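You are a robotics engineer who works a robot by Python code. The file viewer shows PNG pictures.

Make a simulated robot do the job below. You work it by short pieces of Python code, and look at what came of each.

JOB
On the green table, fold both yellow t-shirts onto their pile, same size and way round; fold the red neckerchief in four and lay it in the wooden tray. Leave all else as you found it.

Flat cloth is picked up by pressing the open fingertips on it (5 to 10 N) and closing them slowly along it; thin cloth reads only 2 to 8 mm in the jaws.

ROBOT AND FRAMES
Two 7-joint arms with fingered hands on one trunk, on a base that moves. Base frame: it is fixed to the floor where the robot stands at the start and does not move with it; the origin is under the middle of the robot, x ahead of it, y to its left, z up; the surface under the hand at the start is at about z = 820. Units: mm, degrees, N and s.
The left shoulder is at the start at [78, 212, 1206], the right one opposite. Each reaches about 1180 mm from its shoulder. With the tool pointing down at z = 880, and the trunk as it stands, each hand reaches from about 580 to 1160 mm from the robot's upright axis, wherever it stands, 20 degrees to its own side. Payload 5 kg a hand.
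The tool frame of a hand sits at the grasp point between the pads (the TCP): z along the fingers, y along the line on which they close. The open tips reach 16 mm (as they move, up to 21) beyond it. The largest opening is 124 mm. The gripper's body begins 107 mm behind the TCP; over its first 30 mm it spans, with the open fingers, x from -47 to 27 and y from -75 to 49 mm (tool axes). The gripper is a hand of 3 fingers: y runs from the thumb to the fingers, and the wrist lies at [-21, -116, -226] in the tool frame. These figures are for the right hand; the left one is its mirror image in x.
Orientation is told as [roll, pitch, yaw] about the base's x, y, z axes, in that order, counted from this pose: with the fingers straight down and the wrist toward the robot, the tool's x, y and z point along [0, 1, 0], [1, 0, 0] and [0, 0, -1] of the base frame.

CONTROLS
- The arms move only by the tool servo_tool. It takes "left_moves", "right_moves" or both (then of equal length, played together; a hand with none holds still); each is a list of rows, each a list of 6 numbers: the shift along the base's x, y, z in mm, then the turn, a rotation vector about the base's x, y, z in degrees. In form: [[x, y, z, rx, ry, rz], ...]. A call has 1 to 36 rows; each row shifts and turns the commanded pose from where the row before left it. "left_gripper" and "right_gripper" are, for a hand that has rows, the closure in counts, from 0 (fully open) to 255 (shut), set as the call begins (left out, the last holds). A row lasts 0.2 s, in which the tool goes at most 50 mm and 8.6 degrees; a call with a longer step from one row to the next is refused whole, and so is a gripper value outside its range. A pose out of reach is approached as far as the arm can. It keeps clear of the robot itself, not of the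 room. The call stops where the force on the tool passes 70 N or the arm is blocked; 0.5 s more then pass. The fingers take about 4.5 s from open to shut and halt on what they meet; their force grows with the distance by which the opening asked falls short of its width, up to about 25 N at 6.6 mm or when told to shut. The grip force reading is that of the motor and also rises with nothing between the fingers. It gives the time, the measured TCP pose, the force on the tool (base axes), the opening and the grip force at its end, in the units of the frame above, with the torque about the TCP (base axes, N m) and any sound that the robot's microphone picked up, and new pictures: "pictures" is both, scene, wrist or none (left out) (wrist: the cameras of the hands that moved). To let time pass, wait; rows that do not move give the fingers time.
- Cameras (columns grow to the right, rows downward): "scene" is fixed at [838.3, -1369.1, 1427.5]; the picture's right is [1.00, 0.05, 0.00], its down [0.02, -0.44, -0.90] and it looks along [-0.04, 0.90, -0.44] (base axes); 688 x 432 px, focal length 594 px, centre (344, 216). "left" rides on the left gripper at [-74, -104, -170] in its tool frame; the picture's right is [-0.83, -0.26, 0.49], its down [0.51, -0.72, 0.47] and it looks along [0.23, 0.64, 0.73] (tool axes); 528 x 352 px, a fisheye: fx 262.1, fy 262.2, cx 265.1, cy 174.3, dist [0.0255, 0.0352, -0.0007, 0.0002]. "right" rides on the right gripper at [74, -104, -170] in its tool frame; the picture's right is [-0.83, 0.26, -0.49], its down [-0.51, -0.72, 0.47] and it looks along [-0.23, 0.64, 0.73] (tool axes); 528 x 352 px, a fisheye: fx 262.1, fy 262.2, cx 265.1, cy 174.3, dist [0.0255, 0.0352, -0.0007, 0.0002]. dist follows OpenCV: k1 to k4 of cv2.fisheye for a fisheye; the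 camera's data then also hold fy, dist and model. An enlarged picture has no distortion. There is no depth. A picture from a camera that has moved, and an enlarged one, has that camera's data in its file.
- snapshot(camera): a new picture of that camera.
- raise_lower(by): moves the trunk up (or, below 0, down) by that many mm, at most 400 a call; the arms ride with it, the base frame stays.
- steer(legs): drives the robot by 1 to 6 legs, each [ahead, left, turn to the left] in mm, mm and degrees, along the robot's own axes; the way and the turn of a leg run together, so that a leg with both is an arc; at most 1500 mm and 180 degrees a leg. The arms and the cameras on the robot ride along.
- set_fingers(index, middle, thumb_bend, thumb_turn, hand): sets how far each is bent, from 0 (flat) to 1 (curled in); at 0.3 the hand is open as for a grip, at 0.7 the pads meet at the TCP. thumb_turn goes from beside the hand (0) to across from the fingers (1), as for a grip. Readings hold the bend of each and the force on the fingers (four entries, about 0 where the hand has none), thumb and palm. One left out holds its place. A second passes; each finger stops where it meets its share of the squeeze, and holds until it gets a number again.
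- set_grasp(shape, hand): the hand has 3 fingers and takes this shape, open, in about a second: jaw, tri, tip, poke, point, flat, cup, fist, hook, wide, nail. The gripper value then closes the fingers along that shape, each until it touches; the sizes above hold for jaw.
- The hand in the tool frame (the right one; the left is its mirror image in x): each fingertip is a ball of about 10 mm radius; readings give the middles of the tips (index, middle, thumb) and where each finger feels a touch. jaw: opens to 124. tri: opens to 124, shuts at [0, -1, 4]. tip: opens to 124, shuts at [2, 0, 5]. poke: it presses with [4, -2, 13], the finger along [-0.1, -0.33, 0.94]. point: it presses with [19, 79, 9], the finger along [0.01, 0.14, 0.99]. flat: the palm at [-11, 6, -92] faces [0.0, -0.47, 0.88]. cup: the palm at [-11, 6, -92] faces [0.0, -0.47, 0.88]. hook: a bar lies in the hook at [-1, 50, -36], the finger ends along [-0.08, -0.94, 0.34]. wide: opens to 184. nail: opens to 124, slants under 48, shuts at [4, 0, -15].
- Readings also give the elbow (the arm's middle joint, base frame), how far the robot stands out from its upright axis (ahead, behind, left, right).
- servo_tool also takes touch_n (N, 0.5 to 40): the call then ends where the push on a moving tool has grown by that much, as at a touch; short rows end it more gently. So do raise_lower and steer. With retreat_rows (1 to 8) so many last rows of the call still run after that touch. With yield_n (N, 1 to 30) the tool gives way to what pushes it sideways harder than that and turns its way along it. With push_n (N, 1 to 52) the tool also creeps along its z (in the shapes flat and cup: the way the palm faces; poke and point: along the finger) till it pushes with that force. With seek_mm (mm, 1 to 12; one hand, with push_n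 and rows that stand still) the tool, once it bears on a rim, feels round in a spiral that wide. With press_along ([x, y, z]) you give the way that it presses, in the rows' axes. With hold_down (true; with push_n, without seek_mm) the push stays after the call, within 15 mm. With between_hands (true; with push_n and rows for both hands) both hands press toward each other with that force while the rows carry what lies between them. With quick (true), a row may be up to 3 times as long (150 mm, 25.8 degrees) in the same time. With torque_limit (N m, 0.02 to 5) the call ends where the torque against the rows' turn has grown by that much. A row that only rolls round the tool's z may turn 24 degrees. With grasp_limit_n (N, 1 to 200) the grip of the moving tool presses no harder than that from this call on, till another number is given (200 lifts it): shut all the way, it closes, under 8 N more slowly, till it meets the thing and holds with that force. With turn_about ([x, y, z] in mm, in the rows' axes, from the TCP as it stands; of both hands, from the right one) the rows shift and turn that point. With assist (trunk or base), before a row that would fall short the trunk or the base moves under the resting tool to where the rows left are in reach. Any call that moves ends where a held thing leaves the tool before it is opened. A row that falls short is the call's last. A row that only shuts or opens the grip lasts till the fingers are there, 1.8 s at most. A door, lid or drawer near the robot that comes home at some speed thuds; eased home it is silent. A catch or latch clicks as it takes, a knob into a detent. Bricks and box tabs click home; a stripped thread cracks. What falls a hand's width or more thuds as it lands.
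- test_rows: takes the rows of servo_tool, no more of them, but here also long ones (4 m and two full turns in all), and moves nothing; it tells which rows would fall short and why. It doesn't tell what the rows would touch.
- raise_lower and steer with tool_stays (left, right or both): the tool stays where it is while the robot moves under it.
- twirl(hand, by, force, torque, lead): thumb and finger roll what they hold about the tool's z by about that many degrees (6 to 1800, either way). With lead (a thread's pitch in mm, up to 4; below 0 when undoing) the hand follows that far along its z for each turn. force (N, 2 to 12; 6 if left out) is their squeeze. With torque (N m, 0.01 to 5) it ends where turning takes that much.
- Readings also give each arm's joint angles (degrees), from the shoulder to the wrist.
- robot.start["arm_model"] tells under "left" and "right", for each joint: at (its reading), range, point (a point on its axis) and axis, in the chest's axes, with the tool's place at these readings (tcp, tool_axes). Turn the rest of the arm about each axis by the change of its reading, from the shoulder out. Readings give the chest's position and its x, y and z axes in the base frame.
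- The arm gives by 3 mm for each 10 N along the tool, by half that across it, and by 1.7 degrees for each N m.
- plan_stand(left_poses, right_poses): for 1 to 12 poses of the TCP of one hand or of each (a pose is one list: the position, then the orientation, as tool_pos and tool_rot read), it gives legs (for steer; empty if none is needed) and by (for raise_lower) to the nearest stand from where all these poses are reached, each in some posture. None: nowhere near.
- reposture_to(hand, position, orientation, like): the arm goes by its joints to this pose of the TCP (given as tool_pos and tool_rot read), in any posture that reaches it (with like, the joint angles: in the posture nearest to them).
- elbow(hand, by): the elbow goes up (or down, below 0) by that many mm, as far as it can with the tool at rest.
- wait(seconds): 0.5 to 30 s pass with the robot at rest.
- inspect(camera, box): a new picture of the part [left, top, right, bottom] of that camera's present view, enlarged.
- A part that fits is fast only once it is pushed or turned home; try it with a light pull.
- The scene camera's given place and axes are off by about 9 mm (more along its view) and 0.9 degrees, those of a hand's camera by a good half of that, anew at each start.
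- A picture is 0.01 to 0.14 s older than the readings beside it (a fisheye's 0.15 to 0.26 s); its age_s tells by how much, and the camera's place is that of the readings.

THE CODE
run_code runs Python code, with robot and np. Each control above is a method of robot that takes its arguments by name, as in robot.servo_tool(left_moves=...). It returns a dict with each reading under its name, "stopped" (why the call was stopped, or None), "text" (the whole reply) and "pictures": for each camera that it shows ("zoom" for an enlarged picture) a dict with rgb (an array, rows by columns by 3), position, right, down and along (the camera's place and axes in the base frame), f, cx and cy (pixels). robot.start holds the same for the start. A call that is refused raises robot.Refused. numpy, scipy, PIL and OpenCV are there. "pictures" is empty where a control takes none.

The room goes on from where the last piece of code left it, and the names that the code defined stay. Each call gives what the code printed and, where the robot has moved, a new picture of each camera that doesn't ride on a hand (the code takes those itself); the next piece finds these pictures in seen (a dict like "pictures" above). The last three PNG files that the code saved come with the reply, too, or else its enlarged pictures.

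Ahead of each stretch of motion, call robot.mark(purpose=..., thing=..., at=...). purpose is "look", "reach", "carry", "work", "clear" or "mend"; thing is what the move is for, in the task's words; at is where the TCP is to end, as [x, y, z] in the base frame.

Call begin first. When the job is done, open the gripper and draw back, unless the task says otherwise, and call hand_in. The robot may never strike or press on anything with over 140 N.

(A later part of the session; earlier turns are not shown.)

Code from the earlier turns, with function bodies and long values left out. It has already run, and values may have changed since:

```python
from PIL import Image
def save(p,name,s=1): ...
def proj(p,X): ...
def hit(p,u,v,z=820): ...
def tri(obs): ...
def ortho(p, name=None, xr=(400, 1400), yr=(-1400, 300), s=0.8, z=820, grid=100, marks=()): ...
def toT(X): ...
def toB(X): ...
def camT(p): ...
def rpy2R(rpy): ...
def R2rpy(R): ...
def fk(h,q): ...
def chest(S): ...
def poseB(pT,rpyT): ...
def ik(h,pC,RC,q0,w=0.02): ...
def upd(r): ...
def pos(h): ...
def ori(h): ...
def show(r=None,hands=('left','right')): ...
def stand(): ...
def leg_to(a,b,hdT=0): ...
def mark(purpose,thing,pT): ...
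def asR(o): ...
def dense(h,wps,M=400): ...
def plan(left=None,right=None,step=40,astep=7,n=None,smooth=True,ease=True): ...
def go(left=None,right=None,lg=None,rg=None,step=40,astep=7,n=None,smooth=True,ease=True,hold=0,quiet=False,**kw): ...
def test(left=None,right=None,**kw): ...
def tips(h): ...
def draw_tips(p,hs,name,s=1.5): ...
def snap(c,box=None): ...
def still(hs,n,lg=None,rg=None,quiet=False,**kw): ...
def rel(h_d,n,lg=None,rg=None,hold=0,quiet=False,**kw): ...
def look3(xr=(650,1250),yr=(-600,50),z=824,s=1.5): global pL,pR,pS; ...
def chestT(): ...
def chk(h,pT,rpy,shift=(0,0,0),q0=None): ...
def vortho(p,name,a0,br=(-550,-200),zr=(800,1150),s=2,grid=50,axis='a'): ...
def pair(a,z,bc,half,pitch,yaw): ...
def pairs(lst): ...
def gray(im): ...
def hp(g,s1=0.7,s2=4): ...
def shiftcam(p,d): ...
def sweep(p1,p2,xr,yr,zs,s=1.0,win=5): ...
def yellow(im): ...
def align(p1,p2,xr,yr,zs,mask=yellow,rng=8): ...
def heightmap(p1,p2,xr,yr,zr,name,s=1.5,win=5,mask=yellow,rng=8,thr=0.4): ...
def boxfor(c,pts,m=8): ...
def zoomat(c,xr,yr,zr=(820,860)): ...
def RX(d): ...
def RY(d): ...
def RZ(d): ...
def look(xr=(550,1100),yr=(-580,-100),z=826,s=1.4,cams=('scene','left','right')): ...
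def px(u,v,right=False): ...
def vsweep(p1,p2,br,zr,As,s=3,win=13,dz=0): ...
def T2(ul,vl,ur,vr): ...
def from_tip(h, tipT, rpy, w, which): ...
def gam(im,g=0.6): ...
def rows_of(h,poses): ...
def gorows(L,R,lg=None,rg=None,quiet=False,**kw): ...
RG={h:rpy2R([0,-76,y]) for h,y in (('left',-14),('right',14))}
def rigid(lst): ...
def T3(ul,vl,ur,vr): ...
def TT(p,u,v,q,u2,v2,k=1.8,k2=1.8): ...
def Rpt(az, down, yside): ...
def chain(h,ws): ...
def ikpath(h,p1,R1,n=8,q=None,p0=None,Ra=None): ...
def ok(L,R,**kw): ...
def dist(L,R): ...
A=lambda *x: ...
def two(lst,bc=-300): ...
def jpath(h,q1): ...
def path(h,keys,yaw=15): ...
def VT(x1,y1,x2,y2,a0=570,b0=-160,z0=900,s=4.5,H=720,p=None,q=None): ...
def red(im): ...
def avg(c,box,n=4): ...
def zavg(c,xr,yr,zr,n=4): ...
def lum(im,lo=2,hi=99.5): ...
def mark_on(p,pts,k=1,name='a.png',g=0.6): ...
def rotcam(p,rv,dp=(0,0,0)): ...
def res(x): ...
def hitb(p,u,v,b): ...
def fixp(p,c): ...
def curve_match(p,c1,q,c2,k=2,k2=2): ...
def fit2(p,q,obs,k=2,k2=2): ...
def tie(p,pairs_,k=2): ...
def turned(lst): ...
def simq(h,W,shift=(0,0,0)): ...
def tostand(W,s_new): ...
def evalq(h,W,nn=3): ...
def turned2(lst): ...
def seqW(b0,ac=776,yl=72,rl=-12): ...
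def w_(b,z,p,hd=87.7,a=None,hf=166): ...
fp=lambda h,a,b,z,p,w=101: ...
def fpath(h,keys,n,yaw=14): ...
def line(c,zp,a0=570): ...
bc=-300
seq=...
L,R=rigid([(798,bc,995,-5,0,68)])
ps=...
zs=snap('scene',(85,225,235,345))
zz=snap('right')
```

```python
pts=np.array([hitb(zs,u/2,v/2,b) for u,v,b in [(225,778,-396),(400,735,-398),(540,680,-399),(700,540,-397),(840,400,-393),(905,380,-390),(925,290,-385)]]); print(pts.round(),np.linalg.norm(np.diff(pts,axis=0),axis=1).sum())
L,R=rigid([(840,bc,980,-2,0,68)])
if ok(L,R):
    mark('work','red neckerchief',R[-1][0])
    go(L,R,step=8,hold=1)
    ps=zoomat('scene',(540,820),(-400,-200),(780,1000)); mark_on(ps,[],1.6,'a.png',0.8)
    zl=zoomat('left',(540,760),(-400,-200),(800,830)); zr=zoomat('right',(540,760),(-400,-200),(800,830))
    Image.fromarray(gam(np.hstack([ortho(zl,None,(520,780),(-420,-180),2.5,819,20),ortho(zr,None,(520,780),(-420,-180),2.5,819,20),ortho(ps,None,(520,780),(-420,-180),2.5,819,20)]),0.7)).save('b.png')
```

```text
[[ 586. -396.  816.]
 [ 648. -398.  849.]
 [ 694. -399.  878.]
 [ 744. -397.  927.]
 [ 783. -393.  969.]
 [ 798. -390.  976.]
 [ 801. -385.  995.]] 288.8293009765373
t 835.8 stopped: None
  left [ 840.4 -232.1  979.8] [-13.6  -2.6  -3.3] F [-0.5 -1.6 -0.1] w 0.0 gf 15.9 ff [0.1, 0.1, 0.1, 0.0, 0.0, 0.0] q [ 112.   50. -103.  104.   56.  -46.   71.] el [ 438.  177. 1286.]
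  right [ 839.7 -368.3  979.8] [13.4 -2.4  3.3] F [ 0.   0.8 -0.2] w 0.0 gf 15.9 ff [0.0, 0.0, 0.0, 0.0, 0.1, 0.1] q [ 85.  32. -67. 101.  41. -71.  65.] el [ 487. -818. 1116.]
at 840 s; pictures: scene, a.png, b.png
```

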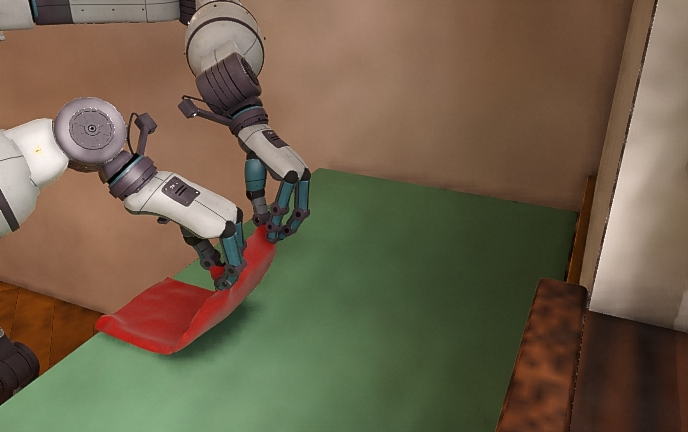

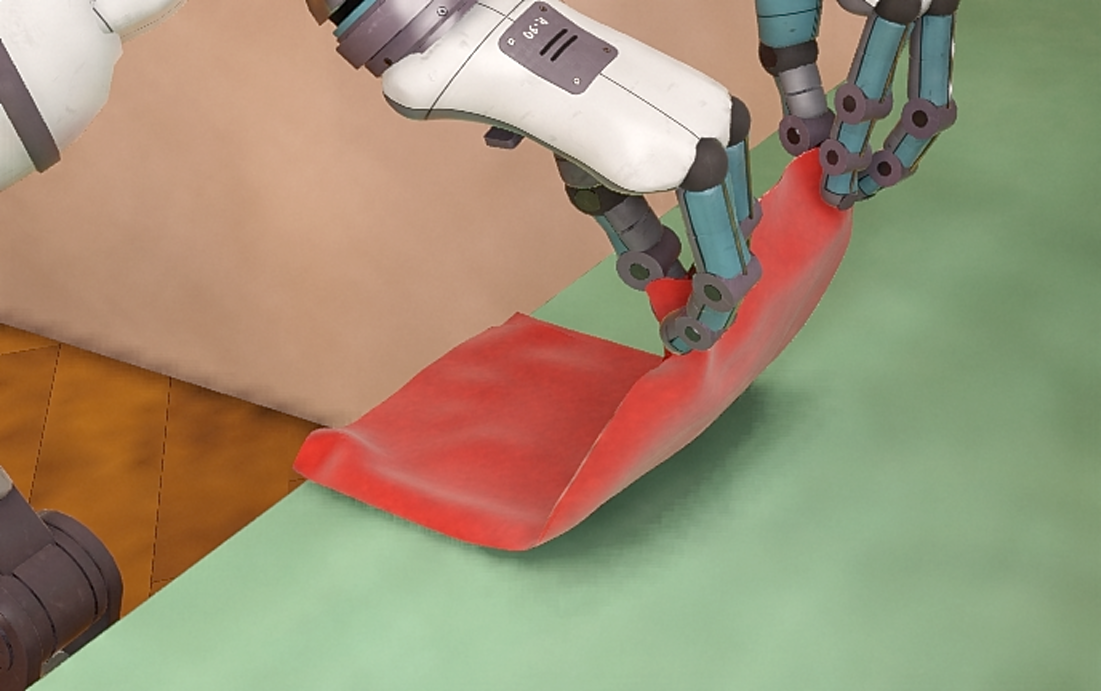

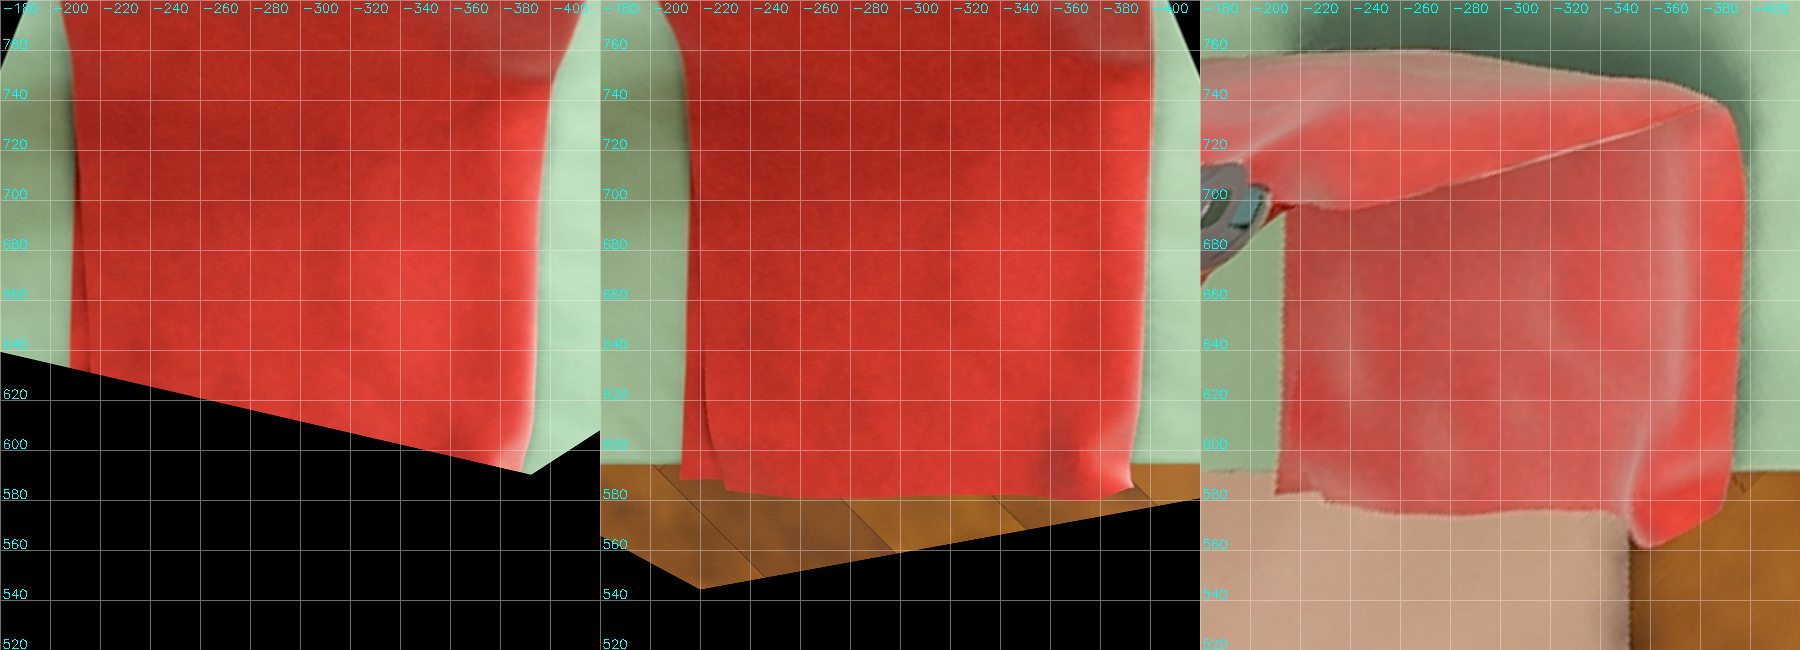

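```python
bc=-302
L,R=rigid([(800,bc,994,-6,0,68),(765,bc,998,-10,0,68),(735,bc,976,-16,0,68),(700,bc,942,-25,0,68),(660,bc,903,-37,0,68),(630,bc,874,-47,0,68),(610,bc,854,-55,0,68)])
if ok(L,R):
    mark('work','red neckerchief',R[-1][0])
    go(L,R,step=14,astep=4,hold=1)
    print(np.round(tips('left')),np.round(tips('right')))
    ps=zoomat('scene',(560,780),(-400,-200),(810,870)); mark_on(ps,[],2,'a.png',0.8)
    zl=zoomat('left',(560,620),(-400,-200),(810,870)); zr=zoomat('right',(560,620),(-400,-200),(810,870))
    Image.fromarray(gam(np.hstack([zl['rgb'],zr['rgb']]),0.6)).resize((1900,950),Image.BICUBIC).save('b.png')
    print(zl['position'],zr['position'])
```

```text
t 848.7 stopped: None
  left [ 609.  -233.6  853.7] [ -9.1 -55.1  -5.4] F [-0.9 -3.6 -0.5] w 0.0 gf 16.1 ff [0.1, 0.0, 0.1, 0.0, 0.1, 0.0] q [  70.   59. -108.  125.  -65.  -73.  123.] el [ 300.  224. 1103.]
  right [ 609.2 -369.7  854.6] [  9.  -55.3   5.8] F [0.3 3.  0.2] w 0.0 gf 15.6 ff [0.1, 0.0, 0.0, 0.1, 0.0, 0.1] q [ 51.  41. -86. 122. -63. -70. 103.] el [ 292. -881.  962.]
[[ 612. -245.  852.]
 [ 616. -219.  851.]
 [ 605. -232.  838.]] [[ 617. -360.  859.]
 [ 619. -384.  853.]
 [ 607. -369.  845.]]
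[ 397.9662013  -259.79541797  873.32596   ] [ 397.84029716 -351.7196508   870.74072   ]
at 851 s; pictures: scene, a.png, b.png
```

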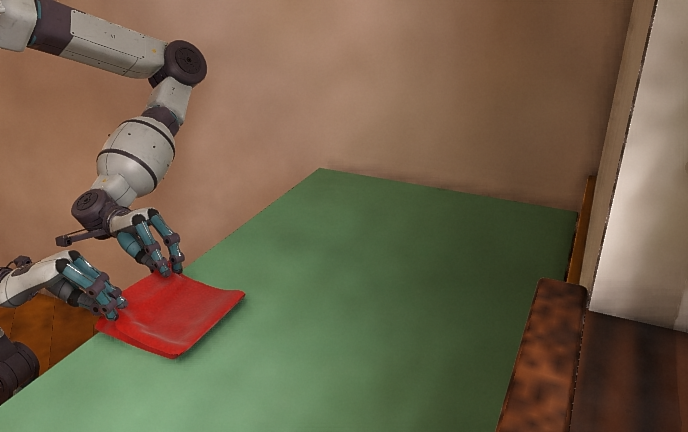

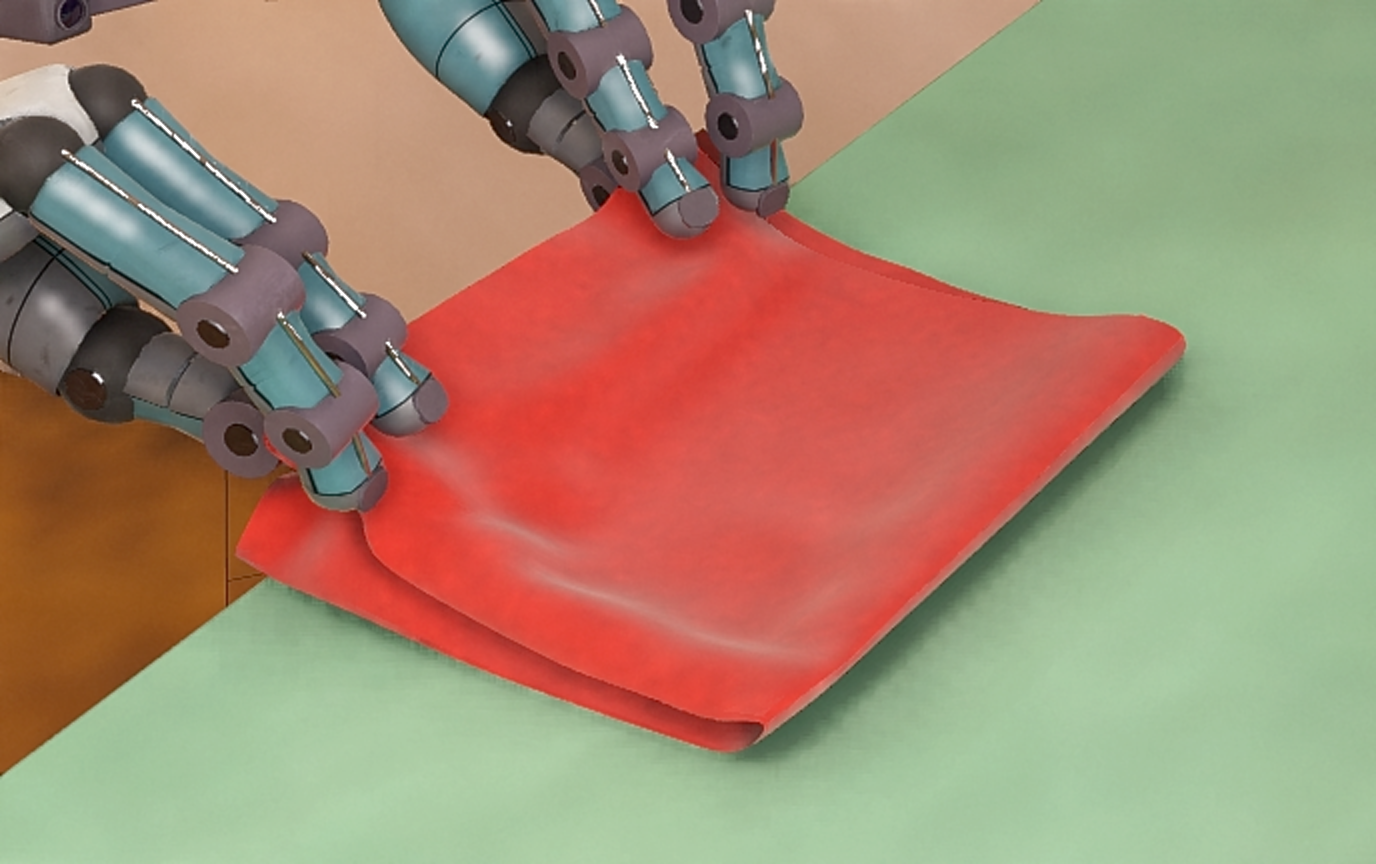

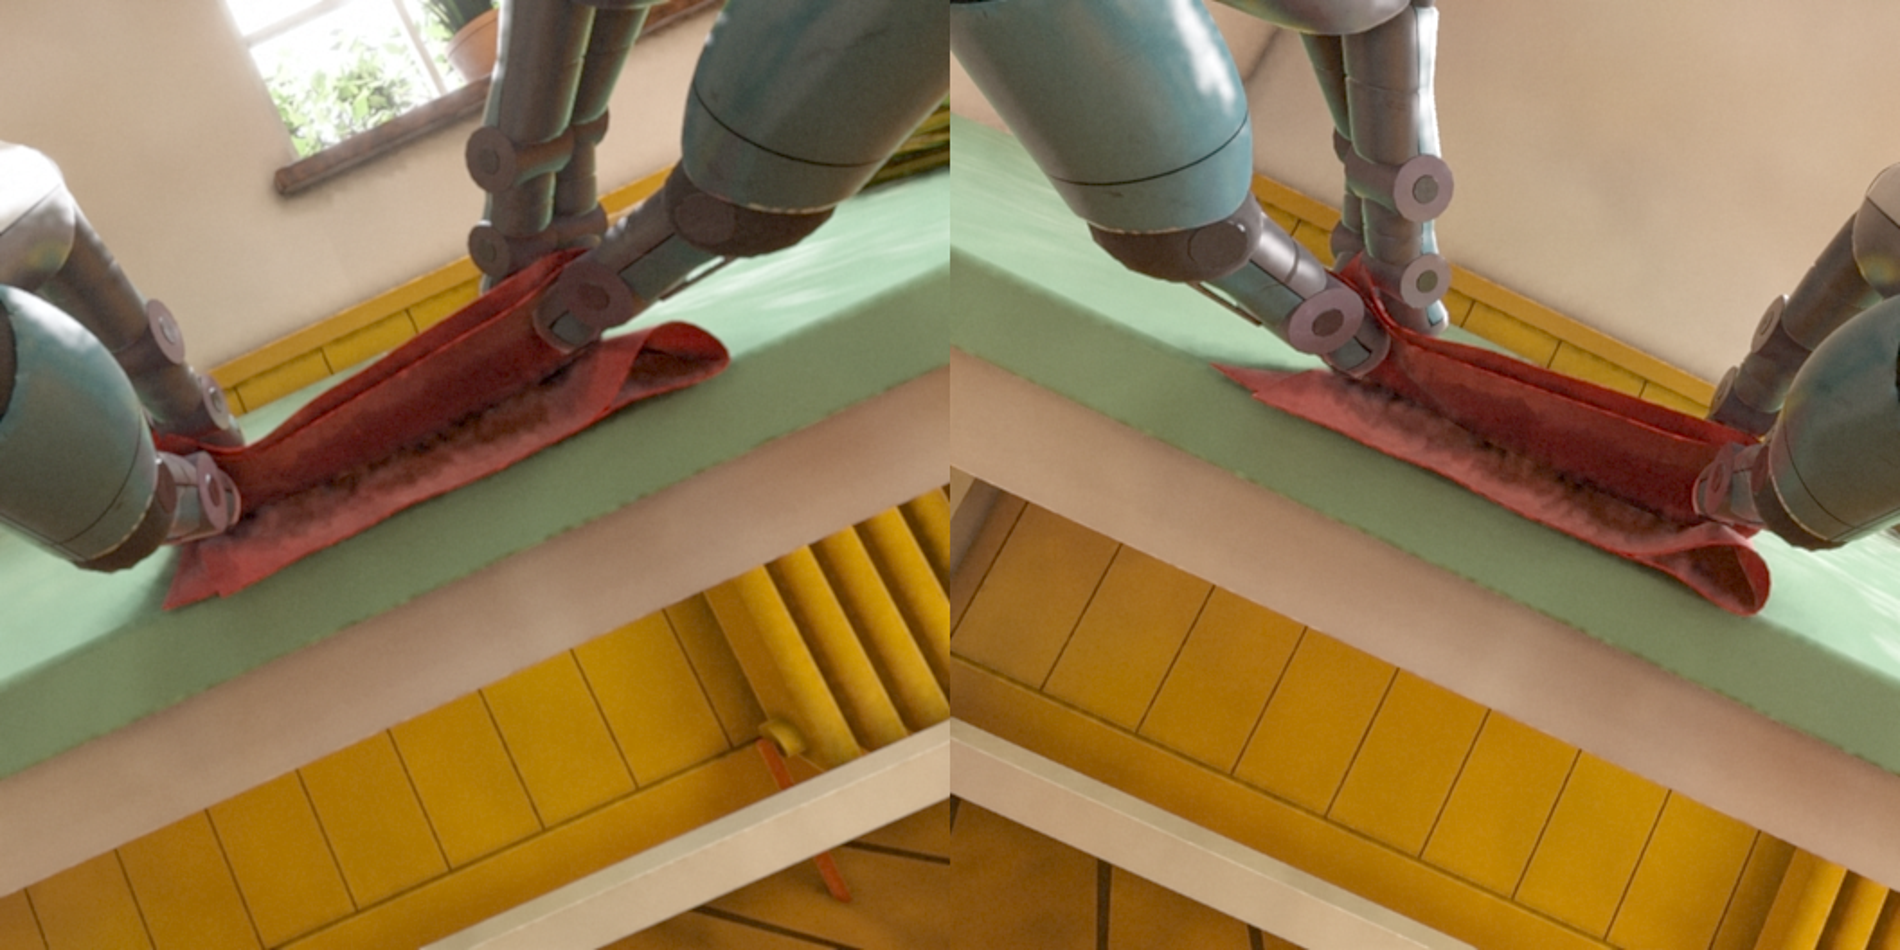

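```python
mark('work','red neckerchief',[591,-369,838])
rel({'left':[-1,-1,-10],'right':[-2,1,-17]},4,quiet=True)
a={h+'_moves':[[0]*6]*6 for h in ('left','right')}
r=upd(robot.servo_tool(**a,push_n=3,press_along=[0,0,-1])); show()
print(np.round(tips('left')),np.round(tips('right')))
if min(r['left_contact_force'][2],r['right_contact_force'][2])>1.2:
    a={h+'_moves':[list(map(float,toB(np.array([-17/5,0,0]))))+[0,0,0]]*5 for h in ('left','right')}
    r=upd(robot.servo_tool(**a,push_n=3,press_along=[0,0,-1])); show()
    print(np.round(tips('left')),np.round(tips('right')))
ps=zoomat('scene',(540,780),(-400,-200),(810,870)); mark_on(ps,[],1.6,'a.png',0.8)
zl=zoomat('left',(550,600),(-400,-200),(800,850)); zr=zoomat('right',(550,600),(-400,-200),(800,850))
im1=vortho(zl,None,570,(-420,-160),(780,870),3,20); im2=vortho(zr,None,570,(-420,-160),(780,870),3,20)
Image.fromarray(gam(np.vstack([im1,im2]),0.6)).resize((1560,1080),Image.BICUBIC).save('b.png')
```

```text
t 853.5 stopped: None
  left [ 608.6 -234.6  843. ] [ -9.  -55.1  -5.4] F [-0.3 -1.   2.6] w 0.0 gf 16.1 ff [0.0, 0.1, 0.0, 0.1, 0.0, 0.1] q [  69.   59. -107.  124.  -66.  -73.  124.] el [ 300.  221. 1096.]
  right [ 607.7 -369.3  837.7] [  9.1 -55.2   5.7] F [0.8 0.9 4.1] w 0.0 gf 15.8 ff [0.0, 0.0, 0.1, 0.0, 0.1, 0.0] q [ 50.  41. -86. 120. -64. -69. 104.] el [ 287. -876.  955.]
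[[ 612. -246.  842.]
 [ 616. -220.  840.]
 [ 604. -234.  829.]] [[ 616. -359.  842.]
 [ 618. -384.  836.]
 [ 606. -369.  828.]]
t 855.5 stopped: None
  left [ 591.5 -234.5  843.1] [ -9.1 -55.1  -5.4] F [-0.5 -1.8  2.2] w 0.0 gf 16.3 ff [0.0, 0.0, 0.0, 0.1, 0.0, 0.1] q [  67.   59. -108.  125.  -67.  -74.  123.] el [ 292.  225. 1094.]
  right [ 590.9 -369.6  837.8] [  9.1 -55.2   5.7] F [0.6 1.8 1.7] w 0.0 gf 16.3 ff [0.1, 0.1, 0.1, 0.0, 0.0, 0.0] q [ 49.  41. -86. 121. -66. -70. 104.] el [ 278. -879.  953.]
[[ 595. -246.  842.]
 [ 599. -220.  840.]
 [ 586. -234.  829.]] [[ 599. -360.  842.]
 [ 601. -384.  836.]
 [ 589. -369.  828.]]
at 860 s; pictures: scene, a.png, b.png
```

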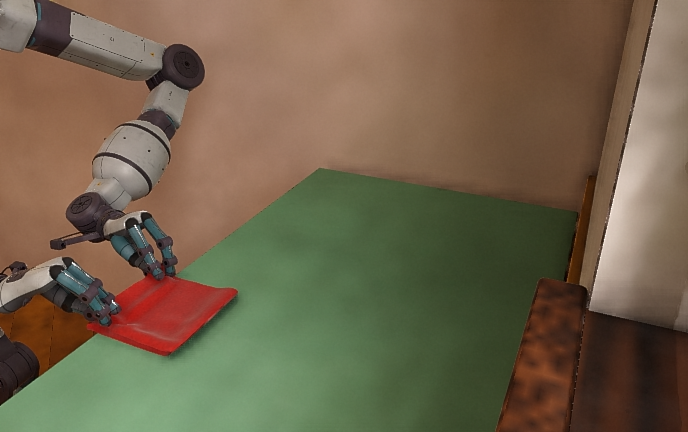

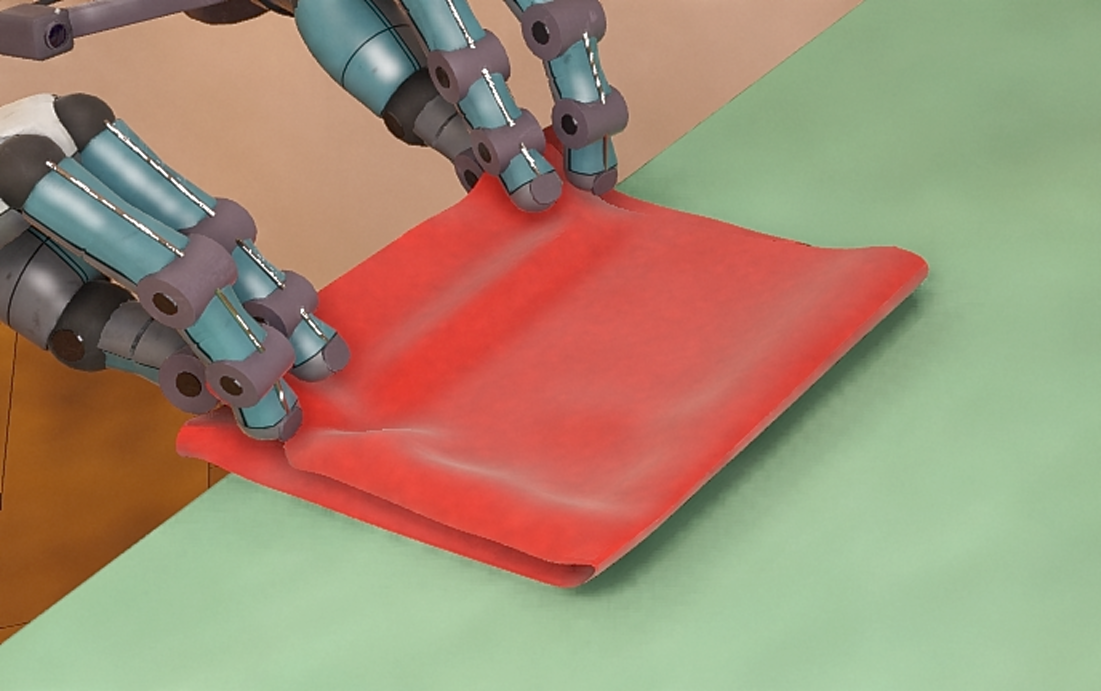

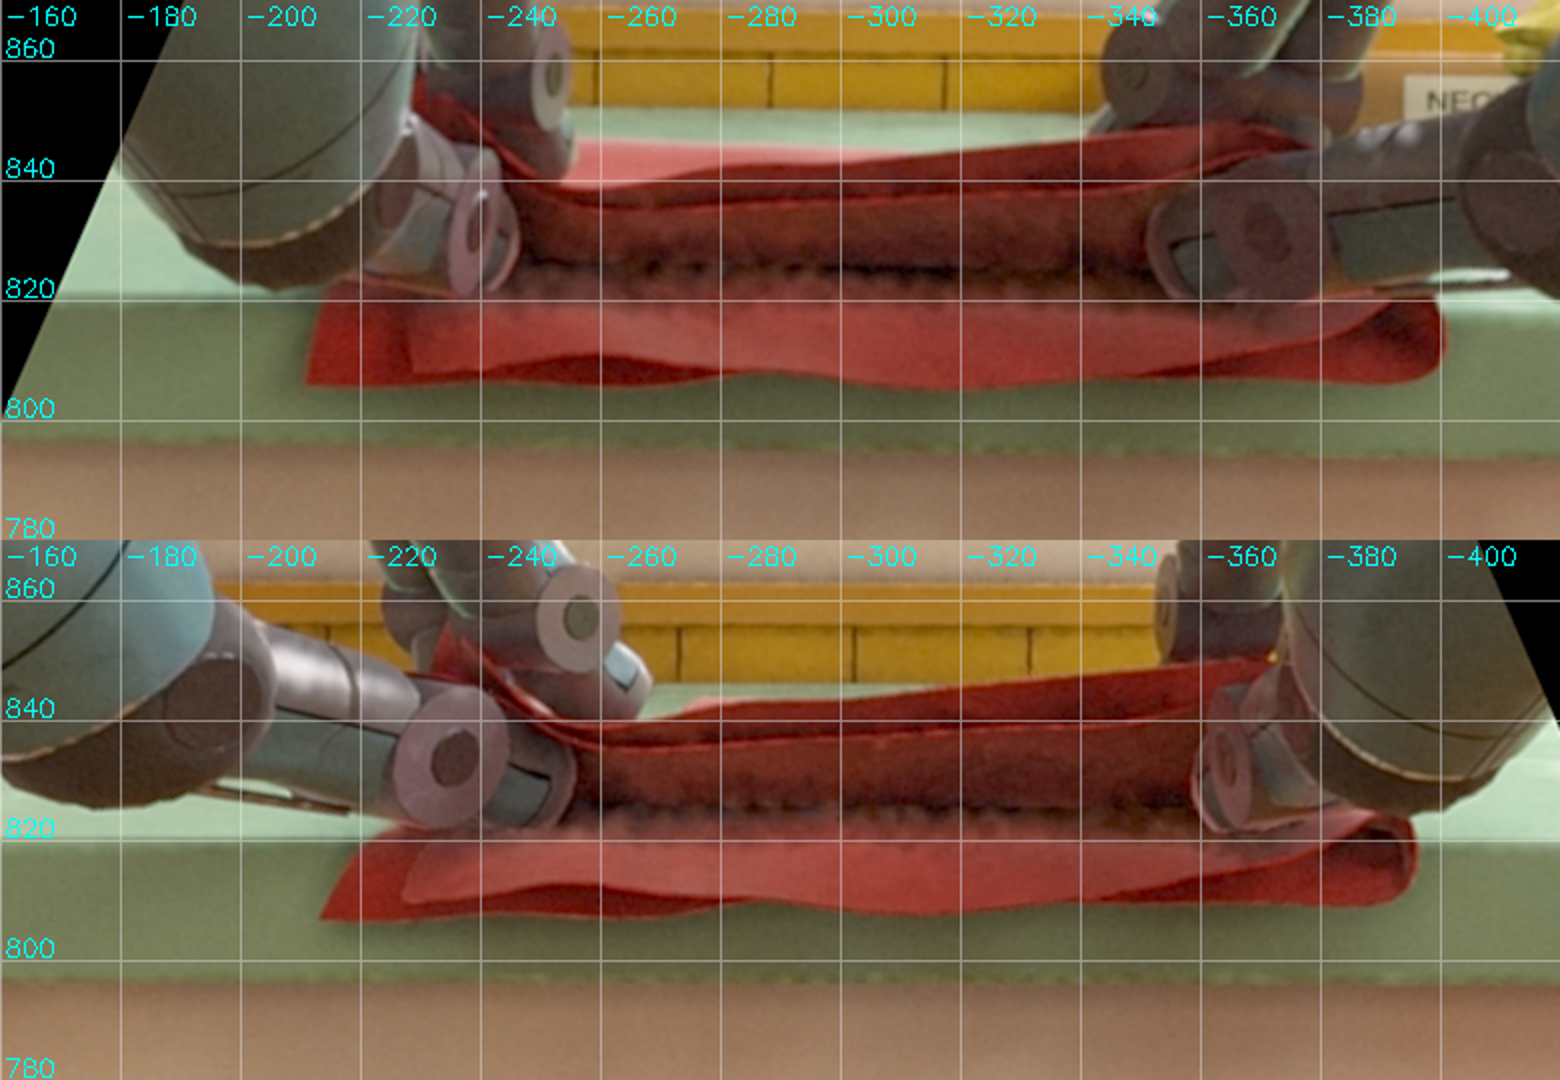

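```python
from scipy.spatial.transform import Rotation as Rot_
def tpath(h,keys,n,R_from=None):
    # keys: frac,a,b,z (thumb), pitch, w ; hand rigid as in RG
    K=np.array(keys,float); out=[]
    for x_ in np.arange(1,n+1)/n:
        a,b,z,pi,w=[np.interp(x_,K[:,0],K[:,i]) for i in range(1,6)]
        R_=RY(pi+76)@RG[h]; p=np.array([a,b,z])-R_@np.array([0,-(w/2+10),3.]); out.append(list(p)+list(R2rpy(R_)))
    return out
kL=[(0,604.7-17,-234,833,-55,0),(0.15,586,-234,834,-57,14),(0.38,556,-234,833,-62,36),(0.52,546,-234,812,-68,52),(0.72,552,-234,772,-75,64),(1,591,-234,763,-75,64)]
kR=[(0,587,-369,828,-55,0),(0.15,586,-369,832,-57,14),(0.38,552,-370,833,-62,36),(0.52,540,-371,812,-68,52),(0.72,546,-372,772,-75,64),(1,591,-372,763,-75,64)]
PL=tpath('left',kL,20); PR=tpath('right',kR,20)
print(np.round(PL[0]),np.round(PR[0]),np.round(PL[-1]),np.round(PR[-1]))
tt=robot.test_rows(left_moves=rows_of('left',PL),right_moves=rows_of('right',PR))['text']; print(tt[:300].split('\n')[0])
if 'every row is in reach' in tt:
    mark('clear','red neckerchief',PR[-1][:3])
    gorows(PL,PR,lg=124,rg=124)
    print(np.round(tips('left')),np.round(tips('right')))
    ps=zoomat('scene',(540,780),(-400,-200),(800,870)); mark_on(ps,[],2,'a.png',0.8)
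    zl=zoomat('left',(550,600),(-400,-200),(770,850)); zr=zoomat('right',(550,600),(-400,-200),(770,850))
    im1=vortho(zl,None,570,(-420,-160),(770,860),3,20); im2=vortho(zr,None,570,(-420,-160),(770,860),3,20)
    Image.fromarray(gam(np.vstack([im1,im2]),0.6)).resize((1560,1080),Image.BICUBIC).save('b.png')
```

```text
[ 592. -234.  845.   -9.  -56.   -6.] [ 591. -369.  841.    9.  -56.    6.] [ 599. -236.  804.   -1.  -75.  -13.] [ 599. -370.  804.    1.  -75.   13.]
every row is in reach
t 867.9 stopped: None
  left [ 599.6 -235.   803. ] [  0.2 -75.  -14.3] F [-1.  -0.2 -1. ] w 64.8 gf 0.1 ff [0.1, 0.0, 0.0, 0.0, 0.0, 0.1] q [  61.   51. -108.  107.  -89.  -87.  131.] el [ 305.  180. 1033.]
  right [ 599.  -370.3  803.7] [  0.3 -75.2  13.8] F [ 0.6 -0.4  0.8] w 63.5 gf 0.1 ff [0.0, 0.0, 0.0, 0.0, 0.0, 0.0] q [ 48.  36. -90. 105. -92. -77. 118.] el [ 279. -847.  928.]
[[ 613. -247.  842.]
 [ 619. -223.  842.]
 [ 592. -233.  761.]] [[ 612. -358.  842.]
 [ 618. -381.  842.]
 [ 591. -372.  761.]]
at 868 s; pictures: scene, a.png, b.png
```

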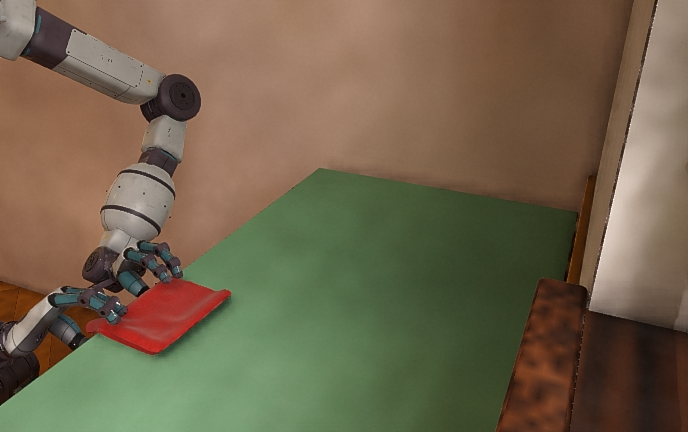

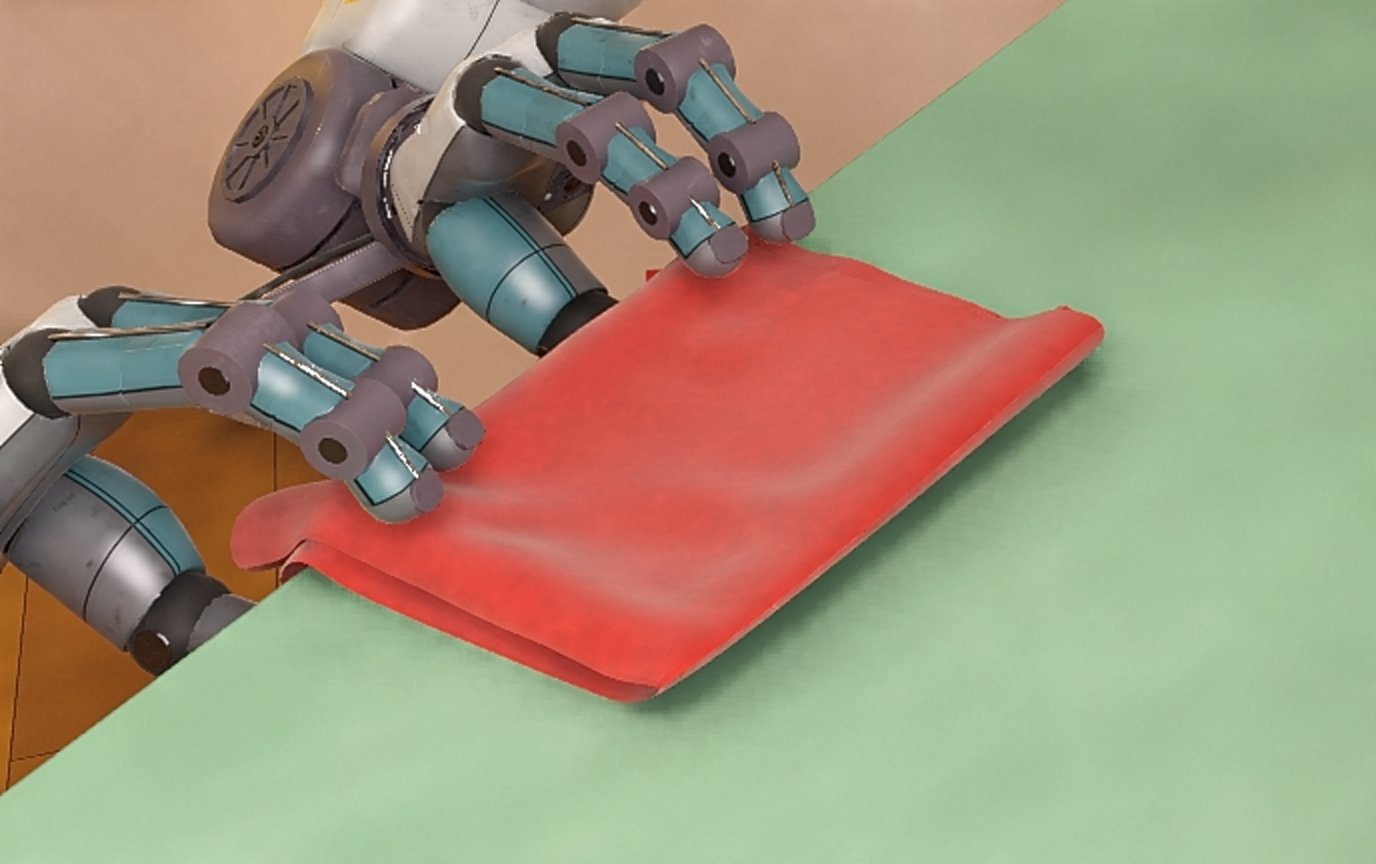

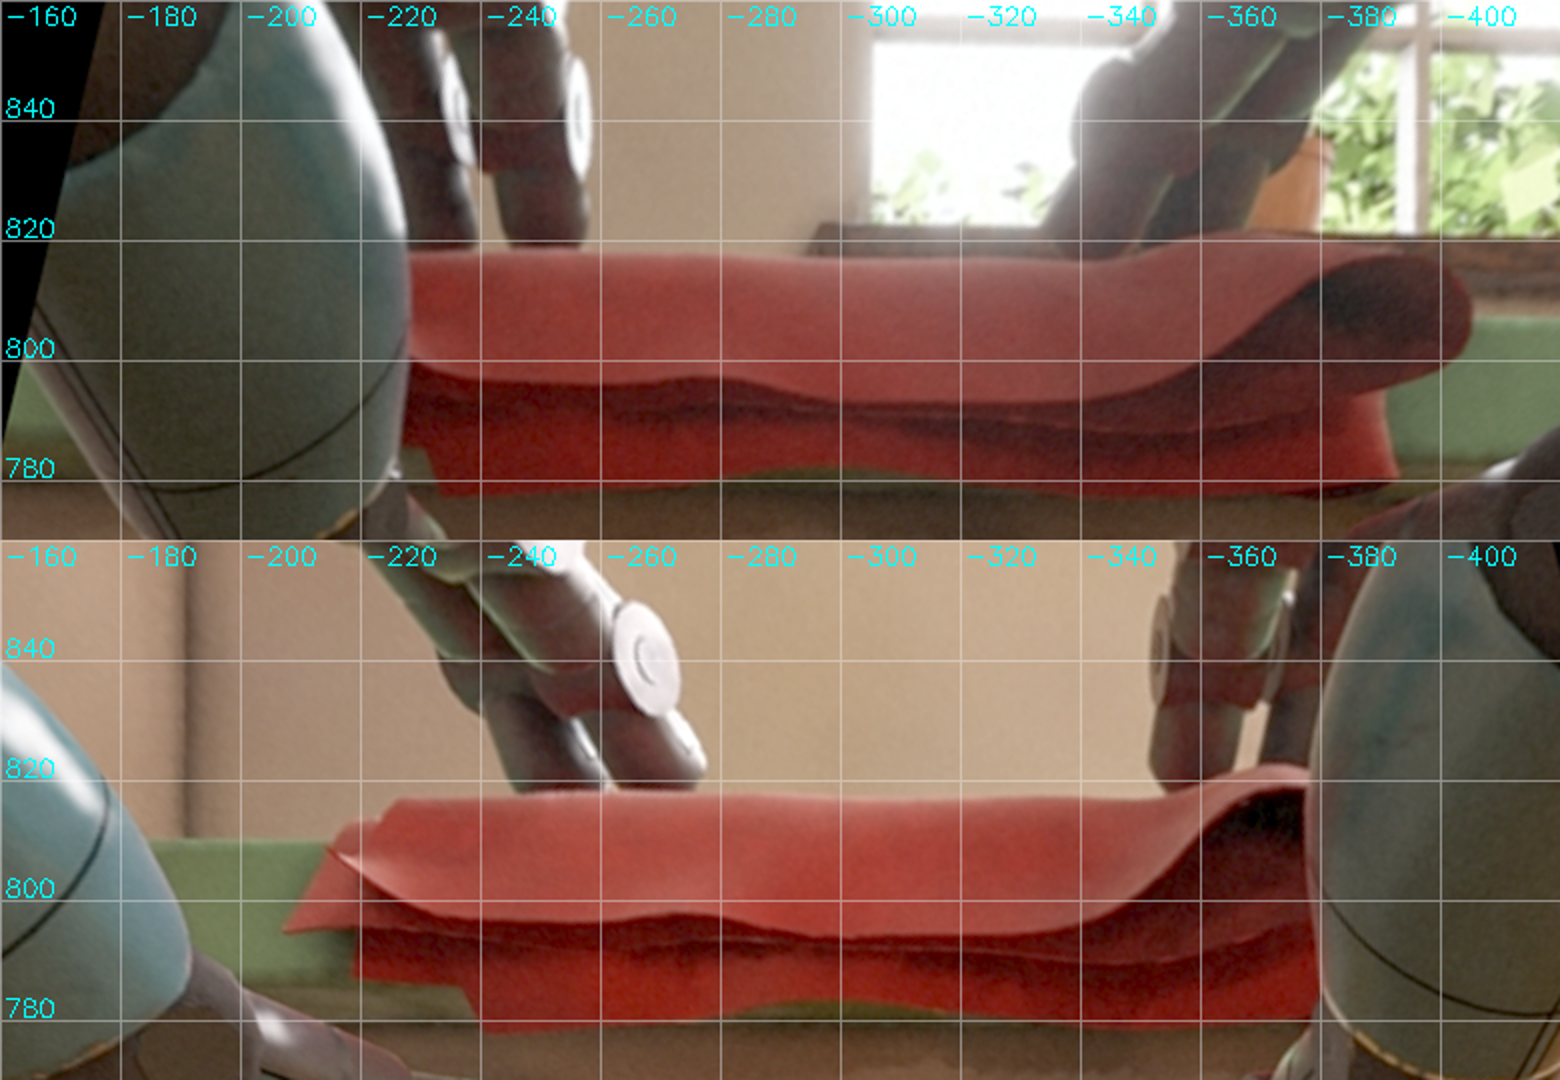

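```python
mark('work','red neckerchief',[583,-370,793])
rel({'left':[0,0,-9],'right':[0,0,-9]},3,quiet=True)
a={h+'_moves':[[0]*6]*5 for h in ('left','right')}
r=upd(robot.servo_tool(**a,push_n=3,press_along=[0,0,-1])); show()
print(np.round(tips('left')),np.round(tips('right')))
if min(r['left_contact_force'][2],r['right_contact_force'][2])>0.8:
    a={h+'_moves':[list(map(float,toB(np.array([-16/5,0,0]))))+[0,0,0]]*5 for h in ('left','right')}
    r=upd(robot.servo_tool(**a,push_n=3,press_along=[0,0,-1])); show()
    print(np.round(tips('left')),np.round(tips('right')))
ps=zoomat('scene',(540,780),(-400,-200),(800,870)); mark_on(ps,[],1.6,'a.png',0.8)
zl=zoomat('left',(550,600),(-400,-200),(750,840)); zr=zoomat('right',(550,600),(-400,-200),(750,840))
im1=vortho(zl,None,580,(-420,-160),(750,840),3,20); im2=vortho(zr,None,580,(-420,-160),(750,840),3,20)
Image.fromarray(gam(np.vstack([im1,im2]),0.6)).resize((1560,1080),Image.BICUBIC).save('b.png')
```

```text
t 870.4 stopped: None
  left [ 599.  -234.9  789.1] [  0.2 -75.1 -14.3] F [-1.1  0.3  0.8] w 65.3 gf 0.1 ff [0.1, 0.1, 0.1, 0.1, 0.1, 0.1] q [  60.   50. -108.  105.  -89.  -88.  132.] el [ 304.  176. 1026.]
  right [ 598.7 -370.5  792.9] [  0.3 -75.2  13.8] F [ 0.4 -0.1  0.8] w 63.5 gf 0.0 ff [0.0, 0.1, 0.0, 0.0, 0.0, 0.0] q [ 47.  36. -90. 103. -93. -77. 119.] el [ 277. -844.  925.]
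[[ 612. -247.  828.]
 [ 619. -225.  829.]
 [ 592. -233.  747.]] [[ 612. -358.  831.]
 [ 618. -381.  831.]
 [ 591. -373.  750.]]
at 870 s; pictures: scene, a.png, b.png
```

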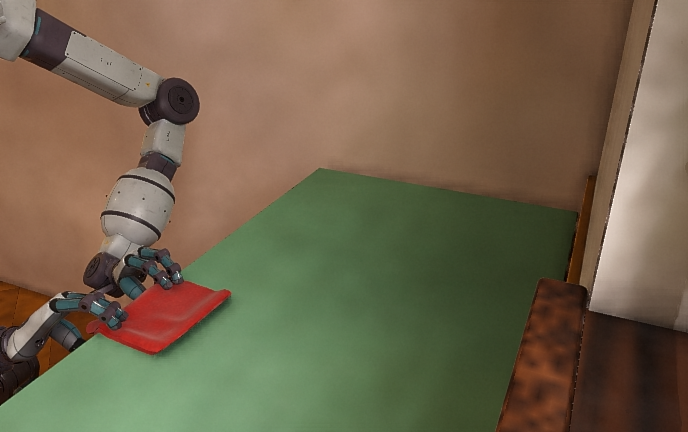

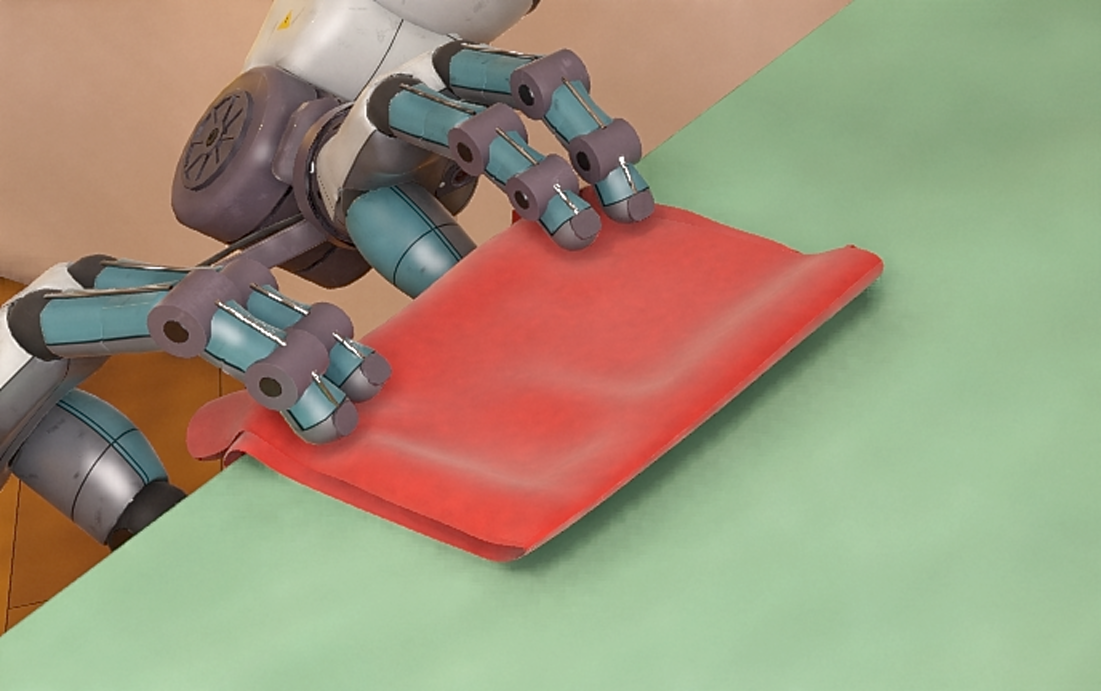

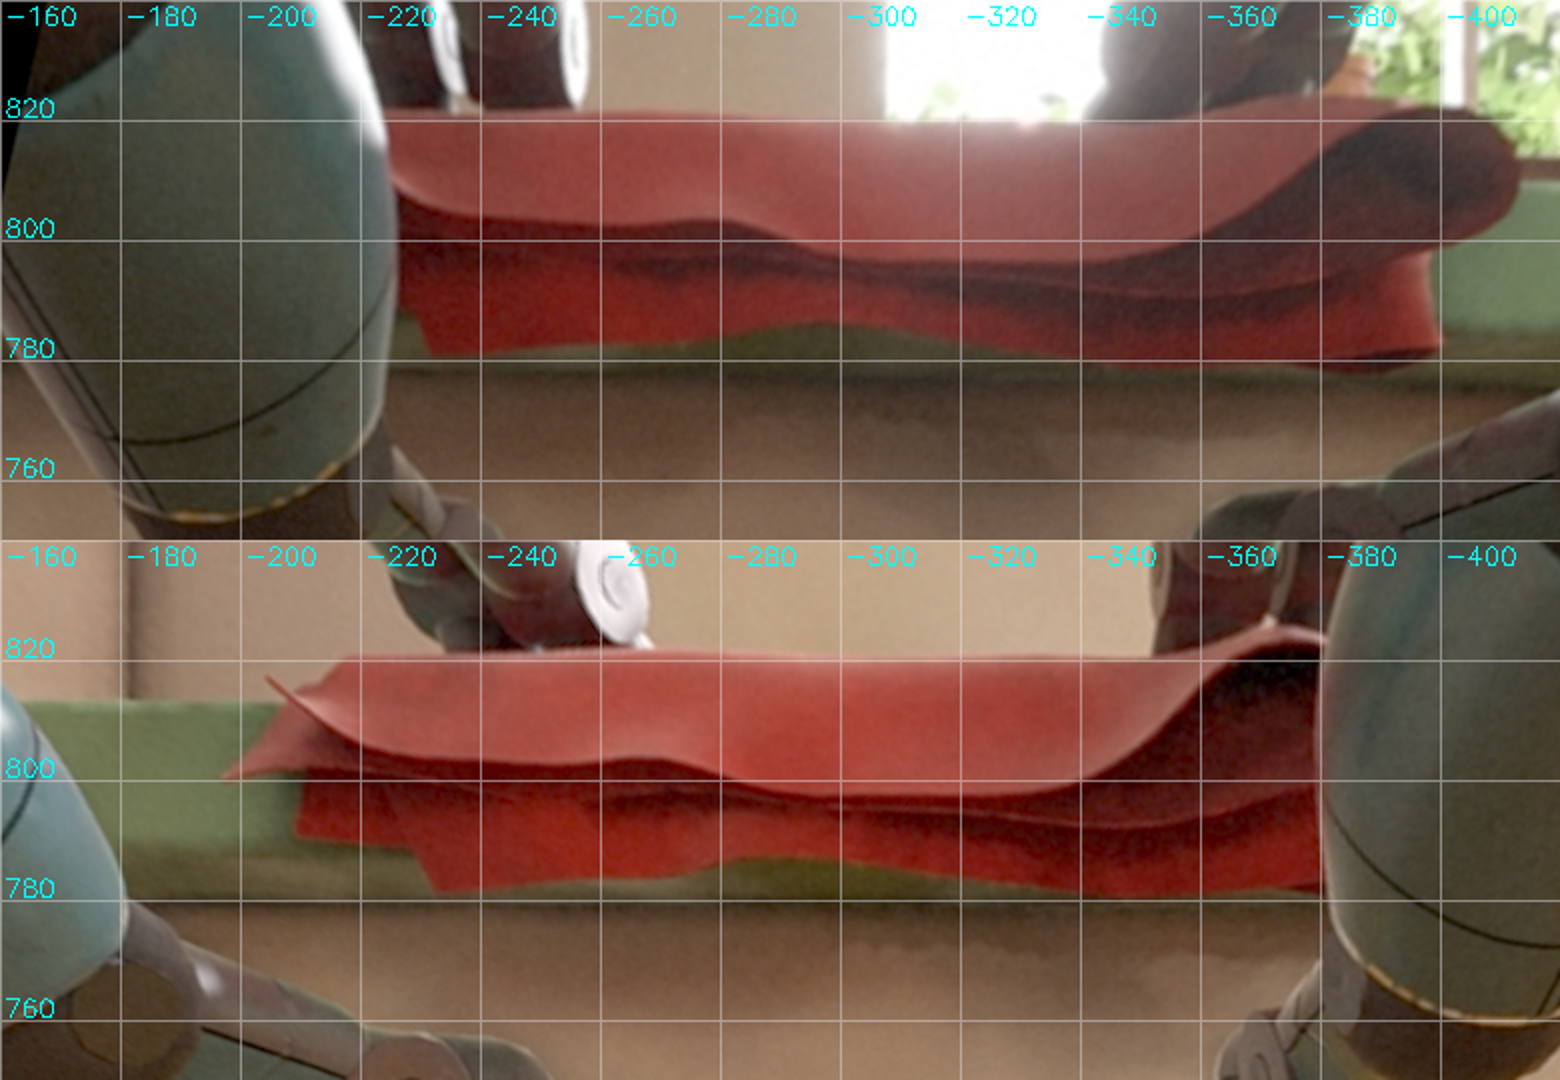

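```python
a={h+'_moves':[[0]*6]*5+[list(map(float,toB(np.array([-18/6,0,0]))))+[0,0,0]]*6 for h in ('left','right')}
r=upd(robot.servo_tool(**a,push_n=3.5,press_along=[0,0,-1])); show()
print(np.round(tips('left')),np.round(tips('right')))
ps=zoomat('scene',(540,780),(-400,-200),(800,870)); mark_on(ps,[],1.6,'a.png',0.8)
zl=zoomat('left',(550,600),(-400,-200),(750,840)); zr=zoomat('right',(550,600),(-400,-200),(750,840))
im1=vortho(zl,None,580,(-420,-160),(750,840),3,20); im2=vortho(zr,None,580,(-420,-160),(750,840),3,20)
Image.fromarray(gam(np.vstack([im1,im2]),0.6)).resize((1560,1080),Image.BICUBIC).save('b.png')
```

```text
t 873.1 stopped: None
  left [ 582.  -235.1  789.2] [  0.3 -75.2 -14.3] F [ 0.4 -0.1  4.3] w 64.3 gf 0.0 ff [0.1, 0.0, 0.0, 0.0, 0.0, 0.1] q [  59.   50. -108.  106.  -90.  -89.  131.] el [ 296.  178. 1023.]
  right [ 580.6 -370.7  788.7] [  0.3 -75.2  13.8] F [ 0.9 -0.2  1.6] w 64.3 gf 0.1 ff [0.0, 0.0, 0.0, 0.0, 0.0, 0.0] q [ 46.  36. -91. 104. -94. -78. 118.] el [ 267. -846.  921.]
[[ 596. -248.  829.]
 [ 601. -223.  828.]
 [ 575. -233.  747.]] [[ 594. -358.  828.]
 [ 600. -382.  828.]
 [ 573. -373.  746.]]
at 874 s; pictures: scene, a.png, b.png
```

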